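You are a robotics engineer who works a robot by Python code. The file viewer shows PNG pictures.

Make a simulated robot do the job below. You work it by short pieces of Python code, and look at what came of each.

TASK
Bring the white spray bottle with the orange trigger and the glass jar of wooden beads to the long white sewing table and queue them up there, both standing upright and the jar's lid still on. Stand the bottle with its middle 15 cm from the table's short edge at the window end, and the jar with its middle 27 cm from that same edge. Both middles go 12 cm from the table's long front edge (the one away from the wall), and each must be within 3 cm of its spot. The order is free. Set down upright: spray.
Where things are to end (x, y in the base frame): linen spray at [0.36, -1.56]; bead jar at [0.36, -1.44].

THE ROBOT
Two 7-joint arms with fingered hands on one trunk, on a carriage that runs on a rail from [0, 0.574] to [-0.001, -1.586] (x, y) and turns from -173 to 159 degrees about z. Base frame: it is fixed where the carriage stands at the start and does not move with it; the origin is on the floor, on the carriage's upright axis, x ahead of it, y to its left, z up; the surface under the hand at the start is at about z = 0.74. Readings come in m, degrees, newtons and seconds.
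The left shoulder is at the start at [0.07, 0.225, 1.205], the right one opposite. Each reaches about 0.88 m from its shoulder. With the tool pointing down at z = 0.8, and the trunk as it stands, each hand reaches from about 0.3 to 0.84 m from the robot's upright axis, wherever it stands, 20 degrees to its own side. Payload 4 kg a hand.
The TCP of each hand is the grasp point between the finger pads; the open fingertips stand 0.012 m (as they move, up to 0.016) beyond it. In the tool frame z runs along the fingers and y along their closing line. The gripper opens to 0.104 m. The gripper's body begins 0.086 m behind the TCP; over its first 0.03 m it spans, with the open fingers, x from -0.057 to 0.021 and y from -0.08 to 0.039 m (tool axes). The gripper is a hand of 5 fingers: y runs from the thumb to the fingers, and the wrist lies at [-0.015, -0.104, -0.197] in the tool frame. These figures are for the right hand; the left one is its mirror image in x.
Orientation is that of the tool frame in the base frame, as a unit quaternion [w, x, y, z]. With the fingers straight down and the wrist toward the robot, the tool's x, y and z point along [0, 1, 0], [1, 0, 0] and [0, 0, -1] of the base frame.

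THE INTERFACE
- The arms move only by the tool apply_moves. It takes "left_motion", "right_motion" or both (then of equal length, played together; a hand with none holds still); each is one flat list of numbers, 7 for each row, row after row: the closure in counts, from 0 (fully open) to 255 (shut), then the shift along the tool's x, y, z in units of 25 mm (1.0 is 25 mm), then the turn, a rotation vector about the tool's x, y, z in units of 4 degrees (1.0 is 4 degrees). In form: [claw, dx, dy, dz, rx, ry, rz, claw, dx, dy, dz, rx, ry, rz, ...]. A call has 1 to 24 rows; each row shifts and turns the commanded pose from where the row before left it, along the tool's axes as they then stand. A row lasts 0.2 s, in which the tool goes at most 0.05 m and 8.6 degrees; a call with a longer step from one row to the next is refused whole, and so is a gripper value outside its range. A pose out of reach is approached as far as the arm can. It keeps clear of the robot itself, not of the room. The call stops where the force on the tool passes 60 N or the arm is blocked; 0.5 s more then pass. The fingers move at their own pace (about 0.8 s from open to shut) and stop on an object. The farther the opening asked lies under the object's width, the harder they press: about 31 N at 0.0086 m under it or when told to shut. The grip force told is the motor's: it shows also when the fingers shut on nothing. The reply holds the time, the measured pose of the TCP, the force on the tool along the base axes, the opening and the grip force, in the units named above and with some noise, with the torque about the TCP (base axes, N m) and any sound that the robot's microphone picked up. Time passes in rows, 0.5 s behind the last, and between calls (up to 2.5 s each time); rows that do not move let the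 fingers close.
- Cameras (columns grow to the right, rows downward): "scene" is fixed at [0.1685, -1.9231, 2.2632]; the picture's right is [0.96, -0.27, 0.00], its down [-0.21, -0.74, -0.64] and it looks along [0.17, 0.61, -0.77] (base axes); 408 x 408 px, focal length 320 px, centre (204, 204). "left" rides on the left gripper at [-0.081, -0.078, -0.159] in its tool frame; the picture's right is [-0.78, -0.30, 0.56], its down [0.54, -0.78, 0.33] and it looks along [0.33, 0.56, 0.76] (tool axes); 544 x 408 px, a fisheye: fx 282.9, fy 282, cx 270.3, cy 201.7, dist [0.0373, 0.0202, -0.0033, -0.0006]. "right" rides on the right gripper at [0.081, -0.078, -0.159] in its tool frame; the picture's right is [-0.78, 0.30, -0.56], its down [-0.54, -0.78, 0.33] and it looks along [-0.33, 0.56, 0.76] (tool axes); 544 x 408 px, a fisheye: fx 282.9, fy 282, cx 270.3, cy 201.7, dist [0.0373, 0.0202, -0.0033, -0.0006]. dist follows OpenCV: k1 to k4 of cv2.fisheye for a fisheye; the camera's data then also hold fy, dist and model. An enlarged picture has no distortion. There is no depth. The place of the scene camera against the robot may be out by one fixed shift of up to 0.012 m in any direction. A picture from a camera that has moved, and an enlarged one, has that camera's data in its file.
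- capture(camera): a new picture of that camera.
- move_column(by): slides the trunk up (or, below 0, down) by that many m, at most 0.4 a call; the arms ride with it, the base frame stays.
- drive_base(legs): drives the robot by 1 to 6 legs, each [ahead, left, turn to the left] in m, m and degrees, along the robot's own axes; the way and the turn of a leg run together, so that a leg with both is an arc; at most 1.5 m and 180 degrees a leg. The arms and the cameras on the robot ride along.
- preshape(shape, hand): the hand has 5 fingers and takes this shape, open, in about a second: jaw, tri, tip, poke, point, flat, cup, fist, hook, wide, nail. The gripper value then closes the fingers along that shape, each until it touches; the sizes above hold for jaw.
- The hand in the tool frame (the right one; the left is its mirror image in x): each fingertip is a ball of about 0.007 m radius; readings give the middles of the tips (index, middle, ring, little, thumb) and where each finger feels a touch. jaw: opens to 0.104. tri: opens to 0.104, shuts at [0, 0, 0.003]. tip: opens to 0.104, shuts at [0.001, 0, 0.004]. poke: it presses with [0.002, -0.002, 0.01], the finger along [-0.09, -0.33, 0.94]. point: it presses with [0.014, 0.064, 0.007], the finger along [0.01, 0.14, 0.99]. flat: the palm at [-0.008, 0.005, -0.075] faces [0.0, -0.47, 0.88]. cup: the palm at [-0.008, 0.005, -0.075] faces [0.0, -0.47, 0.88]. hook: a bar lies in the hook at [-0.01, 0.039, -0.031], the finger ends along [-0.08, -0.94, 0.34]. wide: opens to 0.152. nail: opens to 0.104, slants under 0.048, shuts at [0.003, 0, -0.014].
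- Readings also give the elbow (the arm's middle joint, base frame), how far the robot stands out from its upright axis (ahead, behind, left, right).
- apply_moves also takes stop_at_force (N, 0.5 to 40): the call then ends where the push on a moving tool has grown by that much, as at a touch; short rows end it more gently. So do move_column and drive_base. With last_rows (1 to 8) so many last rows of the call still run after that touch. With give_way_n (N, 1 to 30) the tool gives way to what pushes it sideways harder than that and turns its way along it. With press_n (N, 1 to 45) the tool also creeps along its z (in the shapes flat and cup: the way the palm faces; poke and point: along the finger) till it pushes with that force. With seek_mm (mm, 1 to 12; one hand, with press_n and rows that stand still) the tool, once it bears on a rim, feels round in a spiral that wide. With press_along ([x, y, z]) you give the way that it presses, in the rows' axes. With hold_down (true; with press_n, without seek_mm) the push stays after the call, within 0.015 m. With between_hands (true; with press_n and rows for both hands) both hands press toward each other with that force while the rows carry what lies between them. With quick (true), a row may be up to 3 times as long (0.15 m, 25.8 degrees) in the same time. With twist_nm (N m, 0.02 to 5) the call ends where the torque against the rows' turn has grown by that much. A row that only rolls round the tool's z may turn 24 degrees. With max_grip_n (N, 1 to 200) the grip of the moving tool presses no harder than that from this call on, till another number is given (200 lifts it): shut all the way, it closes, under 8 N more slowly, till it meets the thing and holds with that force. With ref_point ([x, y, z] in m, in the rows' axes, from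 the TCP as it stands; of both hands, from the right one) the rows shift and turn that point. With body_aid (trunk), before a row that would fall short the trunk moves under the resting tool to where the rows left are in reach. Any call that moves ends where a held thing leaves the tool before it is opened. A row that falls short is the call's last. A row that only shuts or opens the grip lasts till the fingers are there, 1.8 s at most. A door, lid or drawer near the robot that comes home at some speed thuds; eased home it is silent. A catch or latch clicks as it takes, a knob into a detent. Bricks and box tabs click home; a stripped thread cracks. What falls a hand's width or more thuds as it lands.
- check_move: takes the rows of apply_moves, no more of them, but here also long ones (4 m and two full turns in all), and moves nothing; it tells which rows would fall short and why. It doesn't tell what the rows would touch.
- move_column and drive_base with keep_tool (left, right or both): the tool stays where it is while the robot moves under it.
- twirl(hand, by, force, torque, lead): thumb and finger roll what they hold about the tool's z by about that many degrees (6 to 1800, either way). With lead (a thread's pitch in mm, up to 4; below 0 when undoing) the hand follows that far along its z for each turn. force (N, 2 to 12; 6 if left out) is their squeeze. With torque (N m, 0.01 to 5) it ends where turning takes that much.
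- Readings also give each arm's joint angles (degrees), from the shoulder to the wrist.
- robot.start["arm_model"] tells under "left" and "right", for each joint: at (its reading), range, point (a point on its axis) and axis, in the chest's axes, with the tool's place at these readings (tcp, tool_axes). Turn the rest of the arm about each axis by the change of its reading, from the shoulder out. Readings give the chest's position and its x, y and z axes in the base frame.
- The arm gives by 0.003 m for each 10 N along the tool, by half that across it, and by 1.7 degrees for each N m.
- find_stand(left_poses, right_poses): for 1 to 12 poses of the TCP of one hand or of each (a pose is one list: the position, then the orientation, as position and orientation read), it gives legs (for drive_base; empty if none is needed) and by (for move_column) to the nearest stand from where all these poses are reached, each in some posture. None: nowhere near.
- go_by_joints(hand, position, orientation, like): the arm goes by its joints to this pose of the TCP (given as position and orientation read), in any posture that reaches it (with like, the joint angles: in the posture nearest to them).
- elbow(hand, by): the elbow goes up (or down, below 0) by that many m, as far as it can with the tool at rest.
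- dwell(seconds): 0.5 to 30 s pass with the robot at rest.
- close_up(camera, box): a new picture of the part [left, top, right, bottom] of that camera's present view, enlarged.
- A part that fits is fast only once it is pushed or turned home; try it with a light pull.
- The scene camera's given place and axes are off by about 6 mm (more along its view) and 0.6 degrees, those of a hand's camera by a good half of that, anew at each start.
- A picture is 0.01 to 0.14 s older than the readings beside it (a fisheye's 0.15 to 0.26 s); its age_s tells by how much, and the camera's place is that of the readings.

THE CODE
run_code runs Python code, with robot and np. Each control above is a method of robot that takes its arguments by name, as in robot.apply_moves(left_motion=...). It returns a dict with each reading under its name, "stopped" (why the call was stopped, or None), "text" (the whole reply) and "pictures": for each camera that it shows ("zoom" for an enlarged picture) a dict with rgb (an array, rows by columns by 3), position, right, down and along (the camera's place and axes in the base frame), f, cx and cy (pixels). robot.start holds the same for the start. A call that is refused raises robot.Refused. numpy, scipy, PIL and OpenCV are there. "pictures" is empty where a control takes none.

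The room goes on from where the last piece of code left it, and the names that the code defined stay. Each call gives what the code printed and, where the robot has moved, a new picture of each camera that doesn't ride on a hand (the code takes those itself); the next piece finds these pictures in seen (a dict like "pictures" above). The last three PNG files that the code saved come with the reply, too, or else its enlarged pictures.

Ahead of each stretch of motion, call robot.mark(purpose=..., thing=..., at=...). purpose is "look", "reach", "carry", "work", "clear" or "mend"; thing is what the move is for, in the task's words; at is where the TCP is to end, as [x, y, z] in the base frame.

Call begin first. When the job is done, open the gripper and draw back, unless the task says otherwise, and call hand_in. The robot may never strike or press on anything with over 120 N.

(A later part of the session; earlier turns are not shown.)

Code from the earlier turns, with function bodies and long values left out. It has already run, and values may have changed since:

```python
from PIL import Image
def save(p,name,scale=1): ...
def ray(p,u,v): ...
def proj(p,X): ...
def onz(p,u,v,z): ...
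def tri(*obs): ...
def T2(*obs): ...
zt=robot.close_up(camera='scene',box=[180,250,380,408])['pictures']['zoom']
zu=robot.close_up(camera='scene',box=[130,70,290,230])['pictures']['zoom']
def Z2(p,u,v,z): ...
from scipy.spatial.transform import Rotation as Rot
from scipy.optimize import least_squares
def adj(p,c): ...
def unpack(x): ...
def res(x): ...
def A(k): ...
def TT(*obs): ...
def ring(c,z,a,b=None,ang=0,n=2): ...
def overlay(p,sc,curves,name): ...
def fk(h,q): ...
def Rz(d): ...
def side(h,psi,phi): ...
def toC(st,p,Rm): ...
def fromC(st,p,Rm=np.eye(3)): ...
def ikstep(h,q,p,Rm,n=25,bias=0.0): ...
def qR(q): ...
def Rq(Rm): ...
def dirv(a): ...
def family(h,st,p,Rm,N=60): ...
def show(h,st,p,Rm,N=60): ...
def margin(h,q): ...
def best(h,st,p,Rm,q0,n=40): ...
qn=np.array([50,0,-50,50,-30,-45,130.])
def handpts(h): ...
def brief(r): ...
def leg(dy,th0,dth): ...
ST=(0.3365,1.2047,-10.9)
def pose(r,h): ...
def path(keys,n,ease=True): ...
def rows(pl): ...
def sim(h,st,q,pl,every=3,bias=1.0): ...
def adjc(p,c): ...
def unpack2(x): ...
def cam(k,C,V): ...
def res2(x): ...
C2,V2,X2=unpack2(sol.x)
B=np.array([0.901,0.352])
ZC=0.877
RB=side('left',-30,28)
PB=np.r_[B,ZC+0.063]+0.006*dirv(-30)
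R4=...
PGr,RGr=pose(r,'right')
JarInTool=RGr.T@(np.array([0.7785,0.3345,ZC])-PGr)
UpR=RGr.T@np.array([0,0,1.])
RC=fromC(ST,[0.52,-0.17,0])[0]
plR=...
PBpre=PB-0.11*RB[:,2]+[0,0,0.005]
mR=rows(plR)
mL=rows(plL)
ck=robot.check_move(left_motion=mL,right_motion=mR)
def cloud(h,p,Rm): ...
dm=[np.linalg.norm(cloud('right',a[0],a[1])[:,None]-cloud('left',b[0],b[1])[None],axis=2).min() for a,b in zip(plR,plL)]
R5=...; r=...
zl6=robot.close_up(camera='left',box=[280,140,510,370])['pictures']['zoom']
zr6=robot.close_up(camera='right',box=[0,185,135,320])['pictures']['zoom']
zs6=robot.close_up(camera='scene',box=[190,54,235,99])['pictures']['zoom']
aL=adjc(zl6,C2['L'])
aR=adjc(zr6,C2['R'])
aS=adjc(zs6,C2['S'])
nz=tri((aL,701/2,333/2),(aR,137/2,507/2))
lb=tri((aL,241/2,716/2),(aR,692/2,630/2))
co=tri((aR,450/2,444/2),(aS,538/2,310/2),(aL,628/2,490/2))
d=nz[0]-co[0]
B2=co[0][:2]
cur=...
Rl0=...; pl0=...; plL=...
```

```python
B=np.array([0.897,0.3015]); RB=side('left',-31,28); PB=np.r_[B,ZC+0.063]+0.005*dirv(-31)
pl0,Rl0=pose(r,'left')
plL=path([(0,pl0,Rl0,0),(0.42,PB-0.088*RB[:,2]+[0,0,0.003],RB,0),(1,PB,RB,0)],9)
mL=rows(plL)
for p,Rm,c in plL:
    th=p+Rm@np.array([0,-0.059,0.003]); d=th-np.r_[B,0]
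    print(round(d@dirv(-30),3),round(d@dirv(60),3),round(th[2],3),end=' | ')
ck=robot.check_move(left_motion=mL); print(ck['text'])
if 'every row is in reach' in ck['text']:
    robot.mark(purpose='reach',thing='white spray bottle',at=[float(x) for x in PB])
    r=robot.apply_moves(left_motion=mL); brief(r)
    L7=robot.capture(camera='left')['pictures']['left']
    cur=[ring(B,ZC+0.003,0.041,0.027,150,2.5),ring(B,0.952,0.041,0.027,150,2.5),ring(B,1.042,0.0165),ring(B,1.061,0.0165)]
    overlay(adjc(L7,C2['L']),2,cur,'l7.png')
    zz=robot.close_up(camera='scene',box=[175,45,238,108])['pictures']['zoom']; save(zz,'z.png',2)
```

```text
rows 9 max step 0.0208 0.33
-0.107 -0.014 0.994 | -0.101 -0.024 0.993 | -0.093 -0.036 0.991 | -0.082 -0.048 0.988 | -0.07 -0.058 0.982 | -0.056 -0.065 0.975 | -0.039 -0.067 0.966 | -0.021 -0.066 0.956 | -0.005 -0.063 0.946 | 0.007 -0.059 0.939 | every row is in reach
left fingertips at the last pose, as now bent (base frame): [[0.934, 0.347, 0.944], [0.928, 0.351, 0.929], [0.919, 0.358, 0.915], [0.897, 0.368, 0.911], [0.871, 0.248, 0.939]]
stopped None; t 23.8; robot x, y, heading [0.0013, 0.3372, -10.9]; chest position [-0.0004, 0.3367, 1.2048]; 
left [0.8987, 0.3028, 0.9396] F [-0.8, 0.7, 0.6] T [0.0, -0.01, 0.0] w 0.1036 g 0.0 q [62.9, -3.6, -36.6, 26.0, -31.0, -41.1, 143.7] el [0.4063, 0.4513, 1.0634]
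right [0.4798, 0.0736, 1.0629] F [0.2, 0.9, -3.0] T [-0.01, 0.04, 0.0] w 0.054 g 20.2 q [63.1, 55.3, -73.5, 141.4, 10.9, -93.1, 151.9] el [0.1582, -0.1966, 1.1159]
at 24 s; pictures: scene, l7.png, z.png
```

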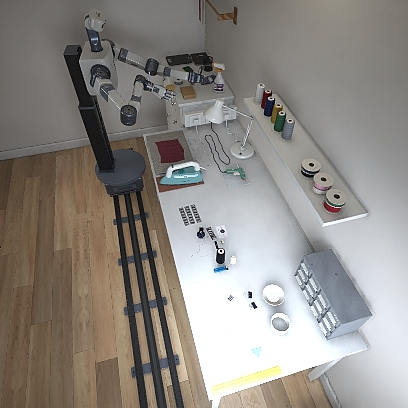

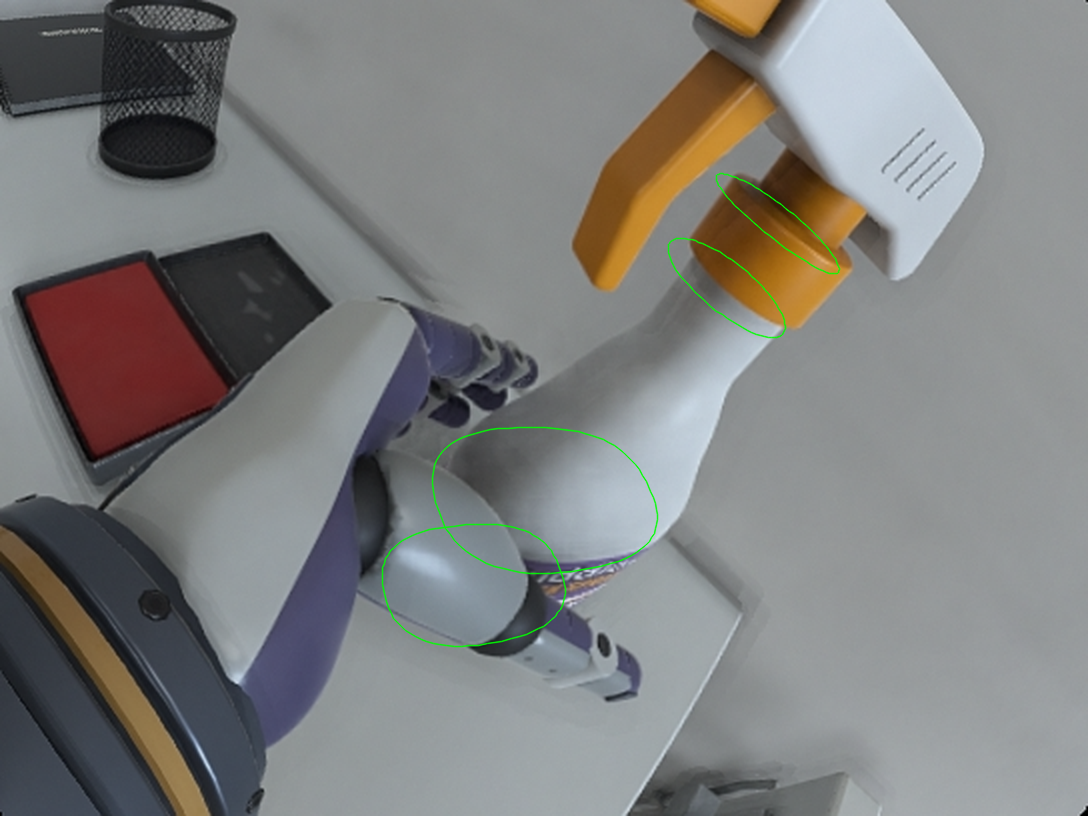

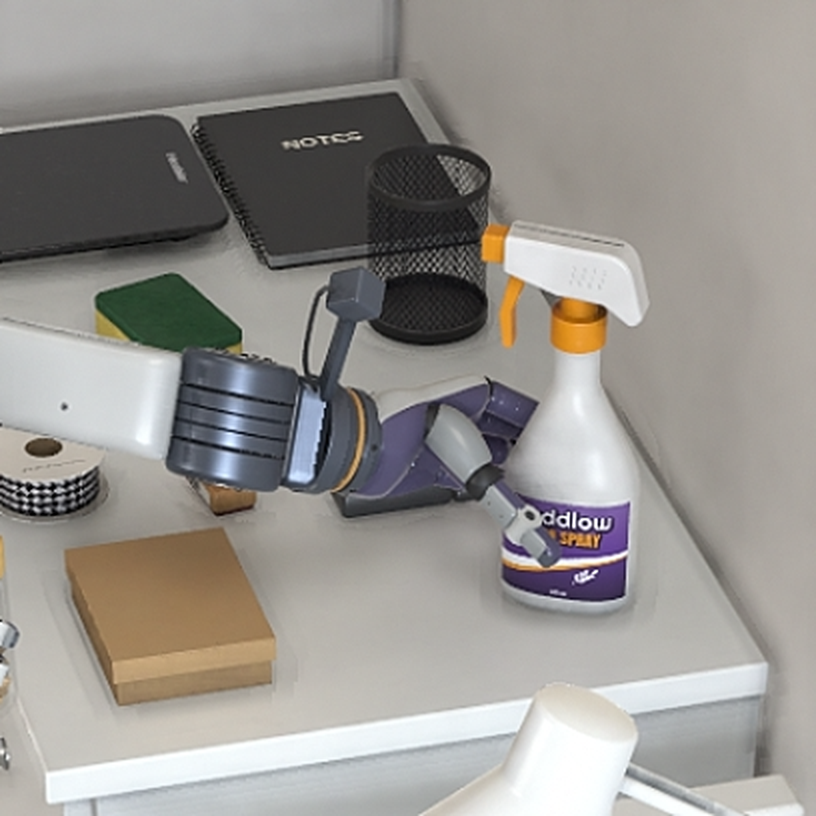

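```python
pl0,Rl0=pose(r,'left')
d=Rl0.T@(PB+0.002*dirv(-31)-pl0)/0.025
r=robot.apply_moves(left_motion=[65]+[float(x) for x in d]+[0,0,0, 125,0,0,0,0,0,0, 255,0,0,0,0,0,0],max_grip_n=30); print(r['text'])
L8=robot.capture(camera='left')['pictures']['left']; save(L8,'l8.png',2)
z8=robot.close_up(camera='scene',box=[175,45,238,108])['pictures']['zoom']; save(z8,'z.png',2)
aR5=adjc(R5,C2['R']); aS0=adjc(zu,C2['S'])
print('lamp joint',tri((aR5,478/2,128/2),(aS0,624/2,243/2)))
print('lamp neck',tri((aR5,562/2,2/2),(aS0,478/2,182/2)))
print('shade',tri((aR5,648/2,55/2),(aS0,422/2,238/2)))
print('iron knob',tri((aR5,1041/2,203/2),(aS0,216/2,488/2)))
print('cone top',tri((aR5,993/2,42/2),(adjc(zt,C2['S']),168/2,177/2)))
```

```text
t: 25.7
left_position: [0.9039, 0.2962, 0.9403]
left_orientation: [0.496, 0.23, 0.826, -0.139]
left_ft_force: [-1.2, 0.4, -0.6]
left_mean force: [-0.21, 0.13, 0.16]
left_ft_torque: [0.09, -0.07, 0.0]
left_gripper_width: 0.0408
left_grip_force: 30.0
left_shape: jaw
left_fingertips: [[-0.0066, 0.031, 0.0044], [0.0103, 0.0313, 0.0038], [0.0281, 0.0317, 0.0003], [0.0417, 0.0289, -0.012], [-0.0001, -0.0285, 0.0033]]
left_touch: [[-0.0067, 0.0266, 0.0038], [0.0122, 0.0266, 0.004], [0.0276, 0.0269, -0.0004], [0.0428, 0.0248, -0.0107], [-0.0001, -0.0232, 0.0029]]
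left_joint angles: [66.1, -6.0, -37.4, 18.3, -32.9, -38.2, 147.3]
left_elbow: [0.4092, 0.4357, 1.0812]
right_position: [0.48, 0.0735, 1.0628]
right_orientation: [-0.1, 0.857, 0.182, 0.472]
right_ft_force: [0.8, -0.2, -1.9]
right_mean force: [0.11, 0.03, -2.85]
right_ft_torque: [-0.01, -0.01, -0.03]
right_gripper_width: 0.054
right_grip_force: 20.2
right_shape: jaw
right_fingertips: [[0.0066, 0.0353, 0.0045], [-0.0113, 0.0372, 0.0031], [-0.0282, 0.0361, -0.0005], [-0.0431, 0.0315, -0.0129], [0.0002, -0.0358, 0.0031]]
right_touch: [[0.0044, 0.0314, 0.0021], [-0.0113, 0.0326, 0.0038], [-0.0263, 0.032, 0.0008], -, [0.0002, -0.031, 0.0034]]
right_joint angles: [63.1, 55.3, -73.4, 141.4, 10.9, -93.1, 151.9]
right_elbow: [0.1582, -0.1966, 1.1159]
left joints allow a turn about the tool's z of: [50.0, -10.0]
trunk travel left (down, up): [-0.7, 0.24]
robot x, y, heading: [0.0013, 0.3372, -10.9]
stands out: [0.923, 0.228, 0.473, 2.128]
chest position: [-0.0002, 0.3366, 1.2048]
chest axes: [[0.9819, -0.1892, -0.0005], [0.1892, 0.9819, -0.0001], [0.0005, 0.0, 1.0]]
lamp joint (array([ 0.9467, -0.2825,  1.0096]), [0.0022, 0.0022])
lamp neck (array([ 0.7419, -0.2839,  1.1352]), [0.002, 0.002])
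shade (array([ 0.6722, -0.2892,  1.0732]), [0.0036, 0.0036])
iron knob (array([ 0.3608, -0.4589,  0.8801]), [0.0006, 0.0006])
cone top (array([ 0.4811, -1.1066,  0.8325]), [0.0001, 0.0001])
at 26 s; pictures: scene, l8.png, z.png
```

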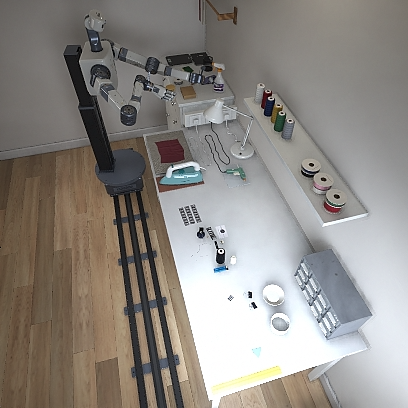

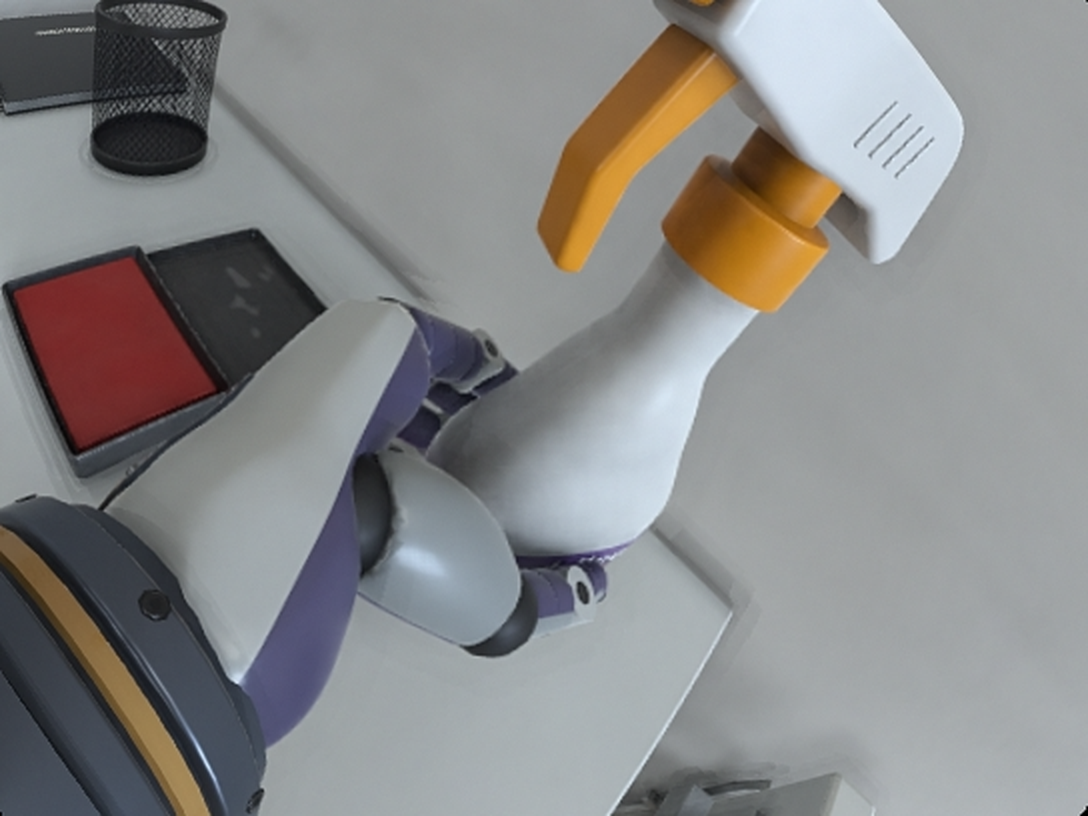

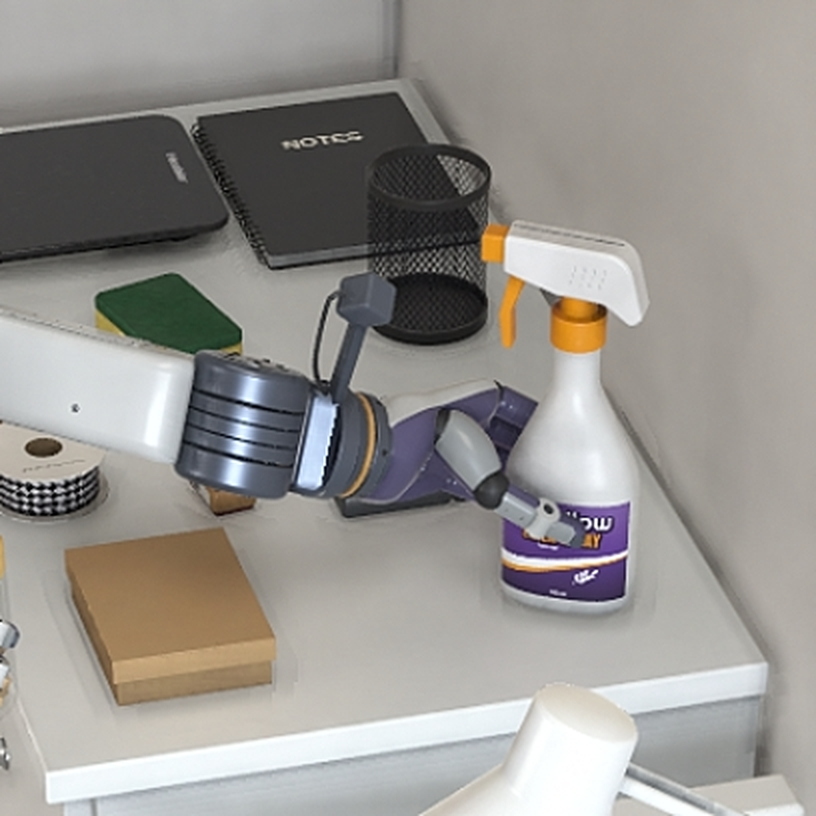

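```python
PBl,RBl=pose(r,'left')
BotInTool=RBl.T@(np.array([0.899,0.300,ZC])-PBl); UpL=RBl.T@np.array([0,0,1.]); print(BotInTool,UpL)
LC=fromC(ST,[0.48,0.12,0])[0]; LC[2]=1.035
plL=path([(0,PBl,RBl,255),(0.2,PBl+[-0.008,0.002,0.055],RBl,255),(0.55,np.array([0.735,0.33,1.035]),Rz(-10)@RBl,255),(1,LC,Rz(-25)@RBl,255)],15)
mL=rows(plL); ck=robot.check_move(left_motion=mL); print(ck['text'])
sim('left',ST,r['left_joint angles'],plL,5)
if 'every row is in reach' in ck['text']:
    robot.mark(purpose='carry',thing='white spray bottle',at=[float(x) for x in LC])
    r=robot.apply_moves(left_motion=mL); brief(r); print(r.get('left_touch'),r.get('stands out'))
    L9=robot.capture(camera='left')['pictures']['left']; save(L9,'l9.png',2)
    zz=robot.close_up(camera='scene',box=[80,20,240,180])['pictures']['zoom']; save(zz,'z.png',2.5)
```

```text
[0.0588 0.0008 0.0243] [-0.8829 -0.0015 -0.4696]
rows 15 max step 0.0494 3.08
left hand would fall short: row 15 (row 15: joint 4 at its end (1 is at the shoulder); short by 0.013 m and 1.0 degrees; the last pose is in reach with the trunk moved by 0.05 m; with body_aid the robot looks for a place from which the rows are in reach)
left fingertips at the last pose, as now bent (base frame): [[0.523, 0.373, 1.04], [0.519, 0.38, 1.025], [0.513, 0.39, 1.012], [0.501, 0.403, 1.005], [0.472, 0.344, 1.035]]
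5 [0.872 0.303 1.011] [ 56.   0. -28.  53. -25. -55. 125.] 0.0 el [0.4  0.48 1.03] wr [0.66 0.31 1.09]
10 [0.657 0.342 1.035] [ 26.  13. -24. 116. -12. -75. 103.] 0.0 el [0.28 0.58 0.91] wr [0.46 0.4  1.11]
15 [0.494 0.364 1.035] [  5.  18. -22. 144.  -8. -80.  97.] 0.017 el [0.17 0.63 0.88] wr [0.31 0.45 1.11]
at 26 s; pictures: scene
```

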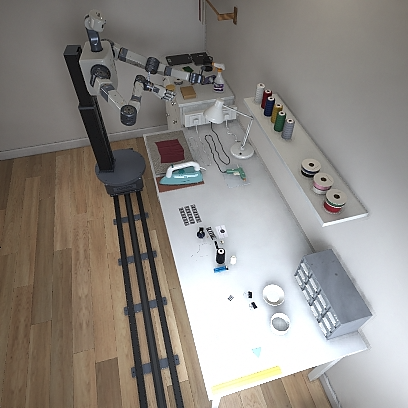

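```python
LC=fromC(ST,[0.50,0.065,0])[0]; LC[2]=1.025
plL=path([(0,PBl,RBl,255),(0.2,PBl+[-0.008,0.001,0.055],RBl,255),(0.55,np.array([0.735,0.303,1.025]),Rz(-10)@RBl,255),(1,LC,Rz(-25)@RBl,255)],15)
mL=rows(plL); ck=robot.check_move(left_motion=mL); print(ck['text'])
if 'every row is in reach' in ck['text']:
    robot.mark(purpose='carry',thing='white spray bottle',at=[float(x) for x in LC])
    r=robot.apply_moves(left_motion=mL); brief(r); print(r.get('left_touch'),r.get('stands out'))
    L9=robot.capture(camera='left')['pictures']['left']; save(L9,'l9.png',2)
    zz=robot.close_up(camera='scene',box=[80,20,240,180])['pictures']['zoom']; save(zz,'z.png',2.5)
```

```text
rows 15 max step 0.0482 3.08
every row is in reach
left fingertips at the last pose, as now bent (base frame): [[0.533, 0.316, 1.029], [0.528, 0.322, 1.014], [0.522, 0.332, 1.001], [0.51, 0.345, 0.995], [0.482, 0.286, 1.025]]
stopped None; t 29.2; robot x, y, heading [0.0013, 0.3372, -10.9]; chest position [0.0, 0.3363, 1.2046]; 
left [0.5037, 0.3016, 1.027] F [0.2, 0.3, -6.0] T [-0.03, -0.02, 0.03] w 0.0395 g 30.0 q [28.1, 30.0, -51.3, 138.4, -12.6, -88.5, 126.1] el [0.2911, 0.6672, 0.9463]
right [0.4801, 0.0732, 1.0627] F [0.2, -0.4, -2.0] T [0.01, 0.0, -0.04] w 0.054 g 20.2 q [63.1, 55.3, -73.4, 141.4, 11.0, -93.1, 151.9] el [0.1582, -0.1966, 1.1159]
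[[-0.0048, 0.0272, 0.0035], [0.012, 0.027, 0.004], [0.0268, 0.0271, -0.0008], [0.0422, 0.0247, -0.0107], [0.0016, -0.0232, 0.0027]] [0.558, 0.228, 0.473, 2.128]
at 29 s; pictures: scene, l9.png, z.png
```

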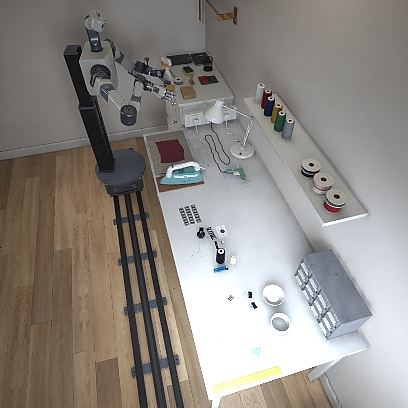

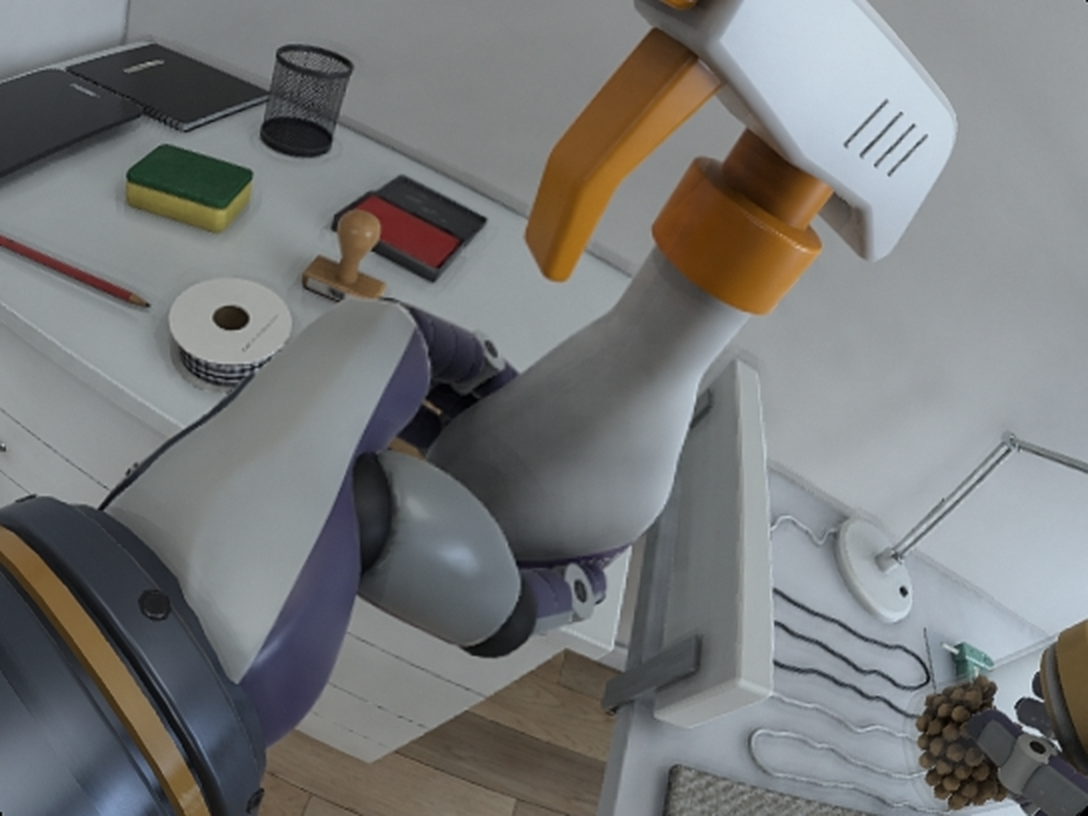

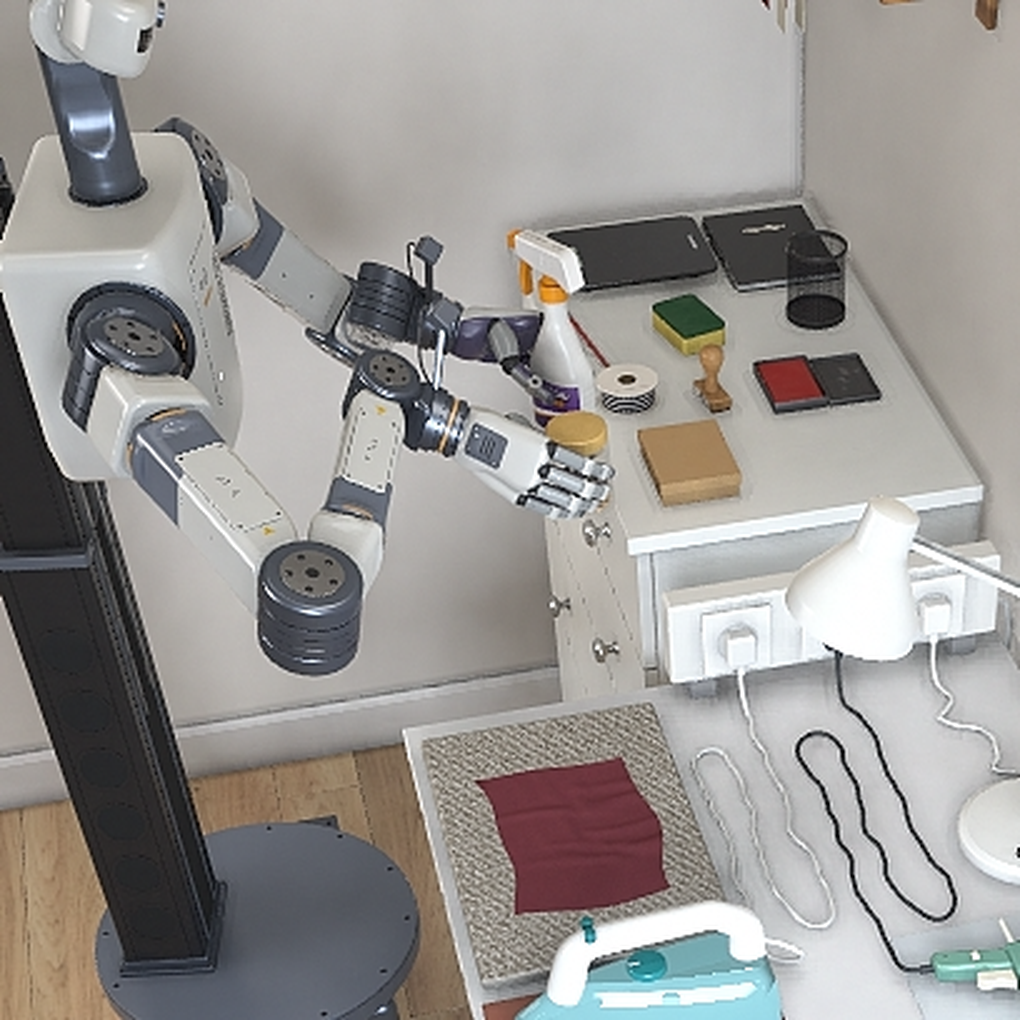

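```python
aS=adjc(zz,C2['S'])
o,d=ray(aS,787/2.5,595/2.5); print('shade left',o+d*(-0.289-o[1])/d[1], o+d*(-0.32-o[1])/d[1])
o,d=ray(aR5,715/2,25/2); print('shade left R',o+d*(-0.289-o[1])/d[1])
for zc_ in (1.2046,1.28):
  for yb,th in [(-1.05,-50),(-1.1,-50),(-1.1,-42),(-1.15,-45)]:
    st=(yb,zc_,th)
    q,e=best('left',st,[0.361,-1.567,0.803],side('left',-105,28),qn)
    print(st,'L',q.round(0),round(e,3),round(margin('left',q)),fromC(st,fk('left',q)[2][3])[0].round(2),end='  ')
    q,e=best('right',st,[0.366,-1.444,0.793],side('right',-15,32),qn)
    print('R',q.round(0),round(e,3),round(margin('right',q)),fromC(st,fk('right',q)[2][3])[0].round(2))
# rows are the same at any stand, so the set-downs can be checked from here
def at(stn,h):
    p,Rm=pose(r,h); return fromC(stn,*toC(ST,p,Rm))
def heading(Rm): return np.degrees(np.arctan2(Rm[1,2],Rm[0,2]))
for stn in [(-1.1,1.2047,-48),(-1.05,1.2047,-50)]:
    p0,R0_=at(stn,'left'); Rt=Rz(-105-heading(RBl))@RBl; pt=np.array([0.362,-1.563,0.74])-Rt@BotInTool
    pl=path([(0,p0,R0_,255),(0.7,pt+[0,0,0.05],Rt,255),(1,pt,Rt,255)],12); print(p0,heading(R0_),robot.check_move(left_motion=rows(pl))['text'][:200])
    p0,R0_=at(stn,'right'); Rt=Rz(-15-heading(RGr))@RGr; pt=np.array([0.362,-1.443,0.74])-Rt@JarInTool
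    pl=path([(0,p0,R0_,255),(0.5,np.array([0.30,-1.42,0.92]),Rt,255),(0.85,pt+[-0.005,0.004,0.03],Rt,255),(1,pt,Rt,255)],14); print(p0,heading(R0_),robot.check_move(right_motion=rows(pl))['text'][:200])
```

```text
shade left [ 0.6096 -0.289   1.1051] [ 0.6012 -0.32    1.1269]
shade left R [ 0.604  -0.289   1.0968]
(-1.05, 1.2046, -50) L [ 23.   9. -51.  82. -30. -39. 132.] 0.0 32 [ 0.34 -1.05  0.9 ]  R [  9.   5. -52.  95. -48. -66. 140.] 0.0 28 [-0.1  -1.31  0.87]
(-1.1, 1.2046, -50) L [ 16.  14. -47.  92. -29. -39. 128.] 0.0 37 [ 0.33 -1.05  0.89]  R [  7.   3. -57.  95. -53. -70. 142.] 0.0 26 [-0.09 -1.34  0.87]
(-1.1, 1.2046, -42) L [ 23.   9. -56.  85. -28. -38. 130.] 0.0 32 [ 0.33 -1.05  0.9 ]  R [  1.   5. -49. 100. -56. -70. 141.] 0.0 28 [-0.09 -1.34  0.87]
(-1.15, 1.2046, -45) L [ 12.  16. -49.  97. -28. -38. 125.] 0.0 39 [ 0.32 -1.04  0.88]  R [  2.   1. -57.  97. -59. -74. 144.] 0.0 24 [-0.09 -1.37  0.86]
(-1.05, 1.28, -50) L [ 18.   1. -42.  66. -47. -25. 139.] 0.0 24 [ 0.29 -1.05  0.96]  R [  5.   0. -46.  80. -60. -53. 149.] 0.0 23 [-0.09 -1.27  0.94]
(-1.1, 1.28, -50) L [ 11.   7. -40.  77. -44. -26. 134.] 0.0 30 [ 0.29 -1.05  0.95]  R [  2.  -1. -51.  81. -63. -58. 151.] 0.0 21 [-0.09 -1.3   0.94]
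(-1.1, 1.28, -42) L [ 17.   2. -49.  70. -44. -24. 136.] 0.0 25 [ 0.28 -1.05  0.96]  R [ -2.   1. -44.  86. -65. -59. 151.] 0.0 21 [-0.09 -1.31  0.94]
(-1.15, 1.28, -45) L [  7.   9. -42.  82. -41. -24. 131.] 0.0 32 [ 0.28 -1.05  0.95]  R [ -2.  -2. -52.  83. -68. -64. 154.] 0.0 18 [-0.09 -1.34  0.94]
rows 12 max step 0.0343 2.1
[ 0.3807 -1.4317  1.027 ] -92.92790011799678 every row is in reach
left fingertips at the last pose, as now bent (base frame): [[0.599, 0.187, 0.805], [0.596, 0.195, 0.79], [0.593, 0.205, 0.778], [0.583, 0.22, 0.77], [0.544, 0.168, 0.801]]
rows 14 max step 0.0414 0.31
[ 0.2241 -1.5996  1.0627] -13.148245850260613 every row is in reach
right fingertips at the last pose, as now bent (base frame): [[0.519, 0.252, 0.795], [0.511, 0.246, 0.781], [0.5, 0.242, 0.768], [0.481, 0.239, 0.762], [0.488, 0.316, 0.789]]
rows 12 max step 0.0389 1.75
[ 0.3689 -1.3948  1.027 ] -94.92790011799678 every row is in reach
left fingertips at the last pose, as now bent (base frame): [[0.635, 0.169, 0.805], [0.632, 0.177, 0.79], [0.628, 0.187, 0.778], [0.618, 0.202, 0.77], [0.58, 0.149, 0.801]]
rows 14 max step 0.0363 0.12
[ 0.2065 -1.5571  1.0627] -15.148245850260619 every row is in reach
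right fingertips at the last pose, as now bent (base frame): [[0.553, 0.231, 0.795], [0.545, 0.225, 0.781], [0.534, 0.221, 0.768], [0.515, 0.217, 0.762], [0.52, 0.294, 0.789]]
at 29 s; pictures: scene
```

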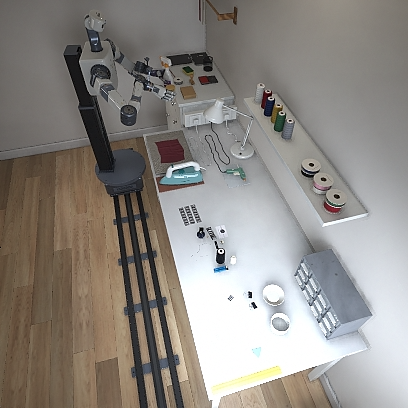

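```python
robot.mark(purpose='carry',thing='white spray bottle and glass jar of wooden beads',at=[0.37,-1.42,1.10])
r=robot.move_column(by=0.07); brief(r)
if r['stopped'] is None and r['left_elbow'][2]>1.0:
    lg=leg(-1.08-r['robot x, y, heading'][1],r['robot x, y, heading'][2],-50-r['robot x, y, heading'][2]); print(lg)
    r=robot.drive_base(legs=[lg]); print(r['text'])
    L10=robot.capture(camera='left')['pictures']['left']; save(L10,'l10.png',2)
    R10=robot.capture(camera='right')['pictures']['right']; save(R10,'r10.png',2)
    S10=robot.capture(camera='scene')['pictures']['scene']; save(S10,'s10.png',2.5)
```

```text
stopped None; t 30.6; robot x, y, heading [0.0013, 0.3372, -10.9]; chest position [0.0014, 0.3369, 1.2741]; 
left [0.5042, 0.3019, 1.0953] F [0.5, -1.0, -5.4] T [-0.01, 0.0, 0.01] w 0.0395 g 30.5 q [28.8, 30.3, -51.7, 138.4, -12.2, -88.7, 126.6] el [0.2949, 0.6713, 1.0146]
right [0.4808, 0.0745, 1.1291] F [0.3, -0.3, -3.3] T [0.01, -0.01, 0.0] w 0.054 g 19.8 q [64.0, 55.5, -74.2, 141.4, 11.3, -93.0, 152.3] el [0.1627, -0.1972, 1.185]
[0.7323456098099261, -1.2457608079790474, -39.1]
t: 38.6
left_position: [0.3591, -1.4709, 1.0959]
left_orientation: [0.343, 0.638, 0.572, -0.385]
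left_ft_force: [-0.3, -0.2, -5.2]
left_ft_torque: [-0.05, 0.02, -0.01]
left_gripper_width: 0.0394
left_grip_force: 30.3
left_shape: jaw
left_fingertips: [[-0.0046, 0.0307, 0.0038], [0.012, 0.0305, 0.004], [0.0286, 0.0314, 0.0008], [0.043, 0.0274, -0.0121], [-0.0001, -0.0285, 0.0033]]
left_touch: [[-0.0051, 0.0264, 0.0038], [0.0119, 0.0268, 0.0037], [0.0279, 0.0261, 0.0008], [0.0418, 0.0232, -0.0114], [0.0015, -0.023, 0.003]]
left_joint angles: [28.8, 30.3, -51.7, 138.4, -12.2, -88.7, 126.6]
left_elbow: [0.4403, -1.0541, 1.0144]
right_position: [0.1946, -1.6293, 1.1316]
right_orientation: [0.069, 0.867, -0.125, 0.477]
right_ft_force: [-0.1, 0.3, -3.8]
right_ft_torque: [0.02, 0.04, 0.01]
right_gripper_width: 0.0538
right_grip_force: 19.8
right_shape: jaw
right_fingertips: [[0.0051, 0.0349, 0.0043], [-0.0113, 0.0372, 0.0031], [-0.0282, 0.0356, 0.0012], [-0.0431, 0.0315, -0.0129], [0.0018, -0.036, 0.0029]]
right_touch: [[0.0044, 0.0306, 0.0019], [-0.0107, 0.0335, 0.0027], [-0.0263, 0.031, 0.0002], -, [-0.0008, -0.031, 0.0031]]
right_joint angles: [64.0, 55.5, -74.2, 141.4, 11.4, -93.0, 152.3]
right_elbow: [-0.2266, -1.6285, 1.1858]
trunk travel left (down, up): [-0.768, 0.172]
robot x, y, heading: [0.0024, -1.1196, -51.2]
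stands out: [0.615, 1.571, 1.294, 0.564]
chest position: [0.0004, -1.1186, 1.2739]
chest axes: [[0.6249, -0.7807, -0.0005], [0.7807, 0.6249, -0.0001], [0.0004, -0.0003, 1.0]]
cut short: leg 1
at 39 s; pictures: scene, l10.png, r10.png, s10.png
```

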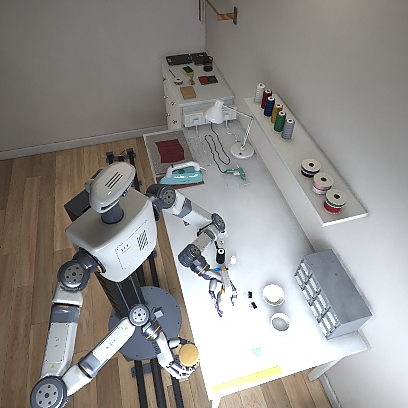

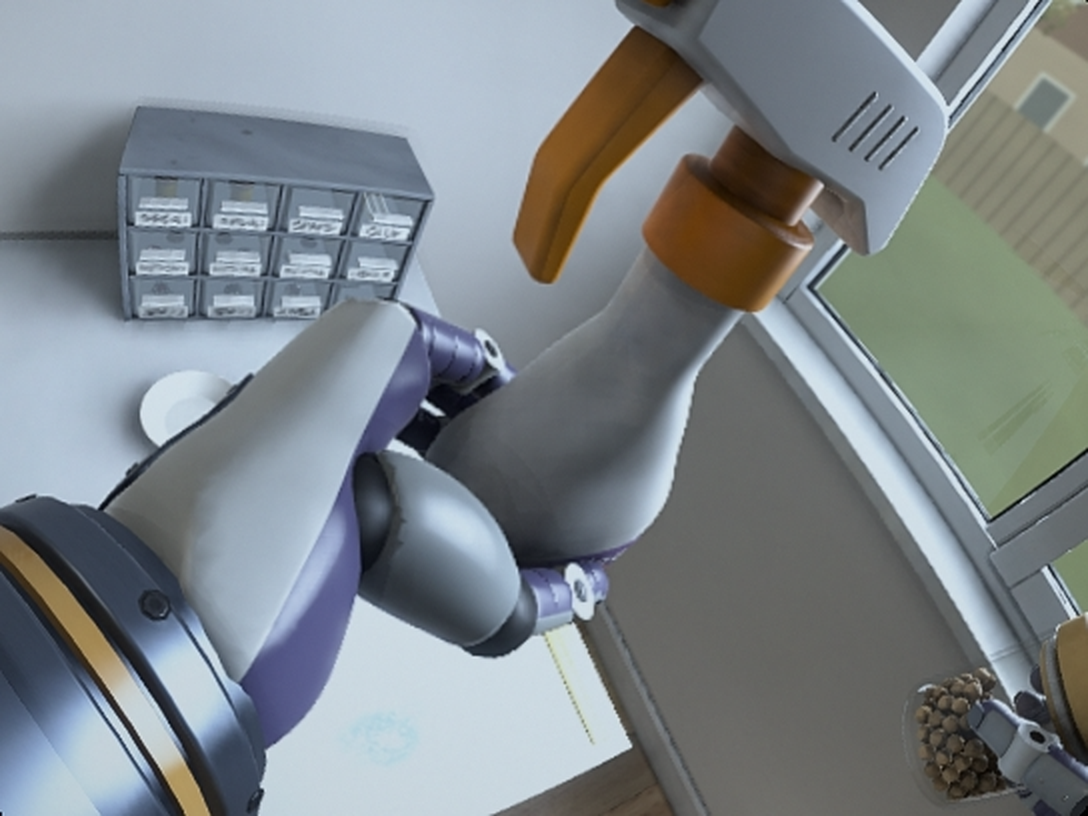

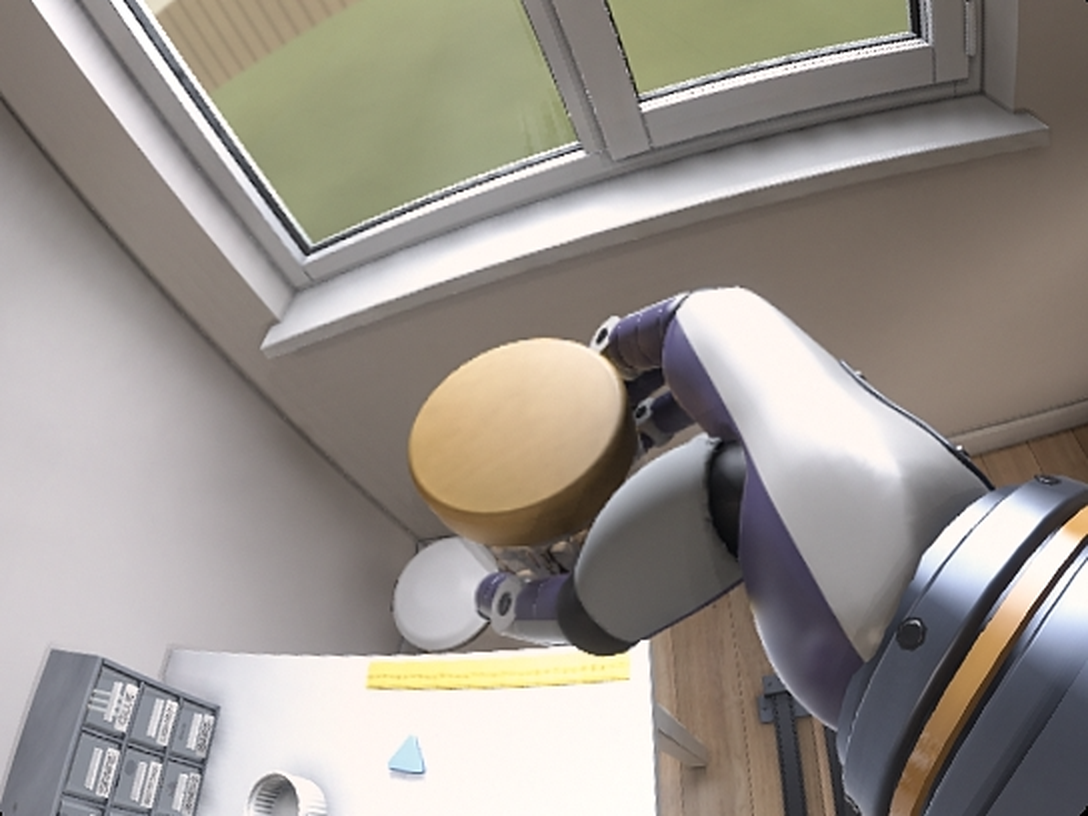

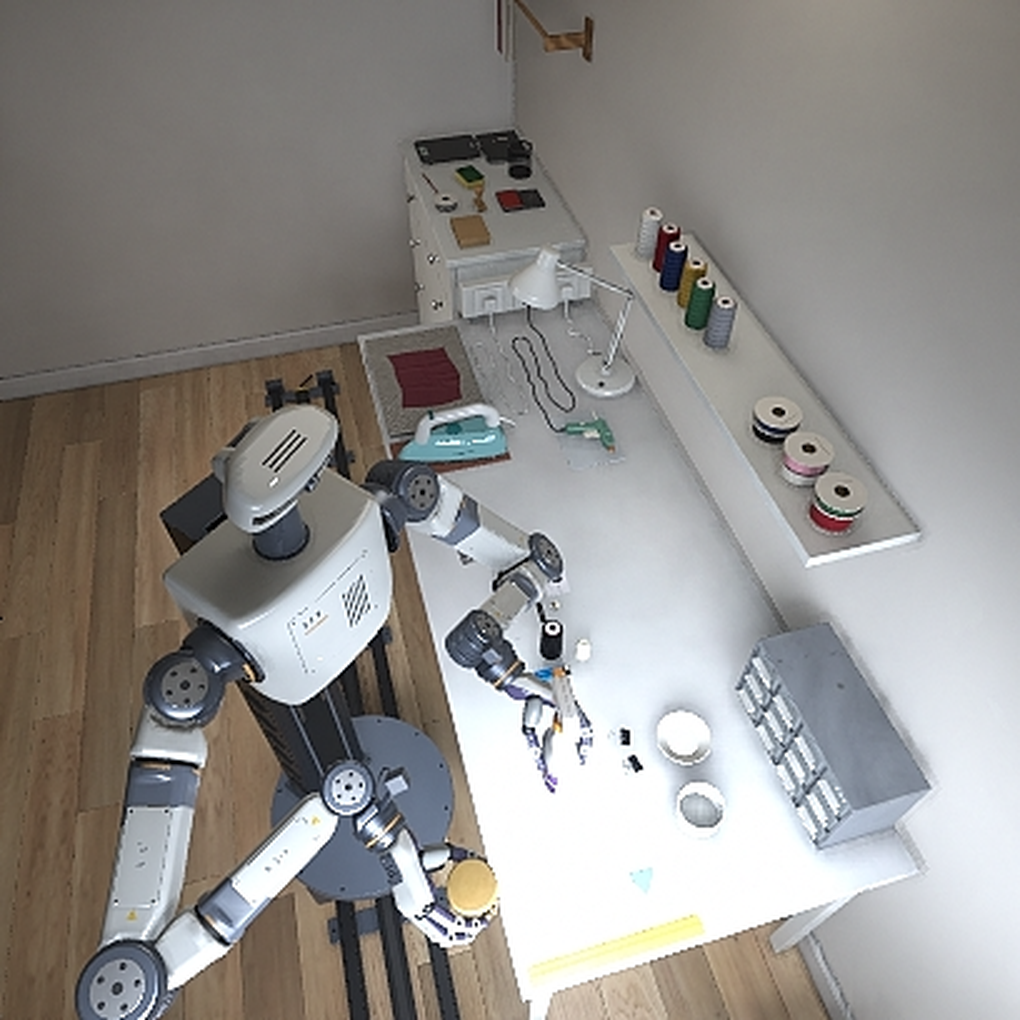

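```python
ST2=(r['chest position'][1],r['chest position'][2],r['robot x, y, heading'][2])
aL10=adjc(L10,C2['L']);aR10=adjc(R10,C2['R'])
print('corner',tri((aL10,632/2,746/2),(aR10,649/2,641/2),(adjc(zt,C2['S']),120/2,783/2)))
print('corner L',onz(aL10,632/2,746/2,0.74),'R',onz(aR10,649/2,641/2,0.74))
print('chalk',tri((aR10,408/2,758/2),(adjc(zt,C2['S']),313/2,588/2)),'dust',tri((aL10,385/2,738/2),(adjc(zt,C2['S']),142/2,530/2)))
print('ruler',tri((aR10,367/2,689/2),(adjc(zt,C2['S']),406/2,643/2)))
aL8=adjc(L8,C2['L']); pl0,Rl0=pose(r,'left')
nrm=dirv(60); Bc=np.array([0.899,0.300,0])
feat=[((540,230),(514,237),0.006),((572,272),(545,283),-0.006),((828,238),(813,232),-0.008),((773,312),(757,311),-0.008),((663,228),(643,232),0.008),((880,263),(872,254),-0.012),((857,147),(835,137),-0.014),((897,102),(876,92),-0.014),((933,139),(918,128),-0.014),((676,27),(640,28),0.006)]
Xt=[]
for (a,b,off) in feat:
    o,d=ray(aL8,a[0]/2,a[1]/2); t=((Bc-o)@nrm+off)/(d@nrm); Xt.append(RBl.T@(o+t*d-PBl))
Xt=np.array(Xt)
def rs(x):
    Y=Rot.from_rotvec(x[3:]).apply(Xt)+x[:3]
    return np.r_[np.concatenate([(proj(aL10,pl0+Rl0@y)*2-f[1])/2 for y,f in zip(Y,feat)]),x[:3]/0.001,x[3:]/np.radians(3)]
so=least_squares(rs,np.zeros(6),x_scale=0.01); xb=so.x
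print('bottle shift',xb[:3],'turn',np.degrees(xb[3:]),np.abs(so.fun).max())
UpL2=Rot.from_rotvec(xb[3:]).apply(UpL); Bot2=Rot.from_rotvec(xb[3:]).apply(BotInTool)+xb[:3]
print('bottle up now',Rl0@UpL2,Bot2)
zj=robot.close_up(camera='left',box=[430,280,544,408])['pictures']['zoom']
pr0,Rr0=pose(r,'right')
def cyl(base,up,h,rad):
    a=np.cross(up,[1,0,0]);a/=np.linalg.norm(a);b=np.cross(up,a);t=np.linspace(0,2*np.pi,60)
    return base+up*h+rad*(np.outer(np.cos(t),a)+np.outer(np.sin(t),b))
jb=pr0+Rr0@JarInTool; ju=Rr0@UpR
cur=[cyl(jb,ju,0,0.031),cyl(jb,ju,0.08,0.0325),cyl(jb,ju,0.095,0.0325)]
overlay(adjc(zj,C2['L']),1.6,cur,'a.png'); overlay(aR10,2,cur,'b.png')
Image.fromarray(np.asarray(R4['rgb']).astype(np.uint8)).resize((1088,816)).save('c.png')
overlay(adjc(R4,C2['R']),2,[cyl(PGr+RGr@JarInTool,np.array([0,0,1.]),h,0.0325) for h in (0.08,0.095)],'c.png')
```

```text
corner (array([ 0.2398, -1.7098,  0.7308]), [0.0067, 0.0065, 0.0071])
corner L [ 0.2346 -1.7072  0.74  ] R [ 0.2376 -1.7     0.74  ]
chalk (array([ 0.5043, -1.5885,  0.7281]), [0.0035, 0.0035]) dust (array([ 0.3332, -1.4828,  0.7305]), [0.0043, 0.0043])
ruler (array([ 0.5809, -1.6676,  0.7227]), [0.0018, 0.0018])
bottle shift [ 0.0008  0.0003 -0.0007] turn [-0.4721 -2.4525 -0.5426] 2.0556801463803254
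bottle up now [0.0104 0.0434 0.999 ] [0.0585 0.0008 0.0261]
at 39 s; pictures: a.png, b.png, c.png
```

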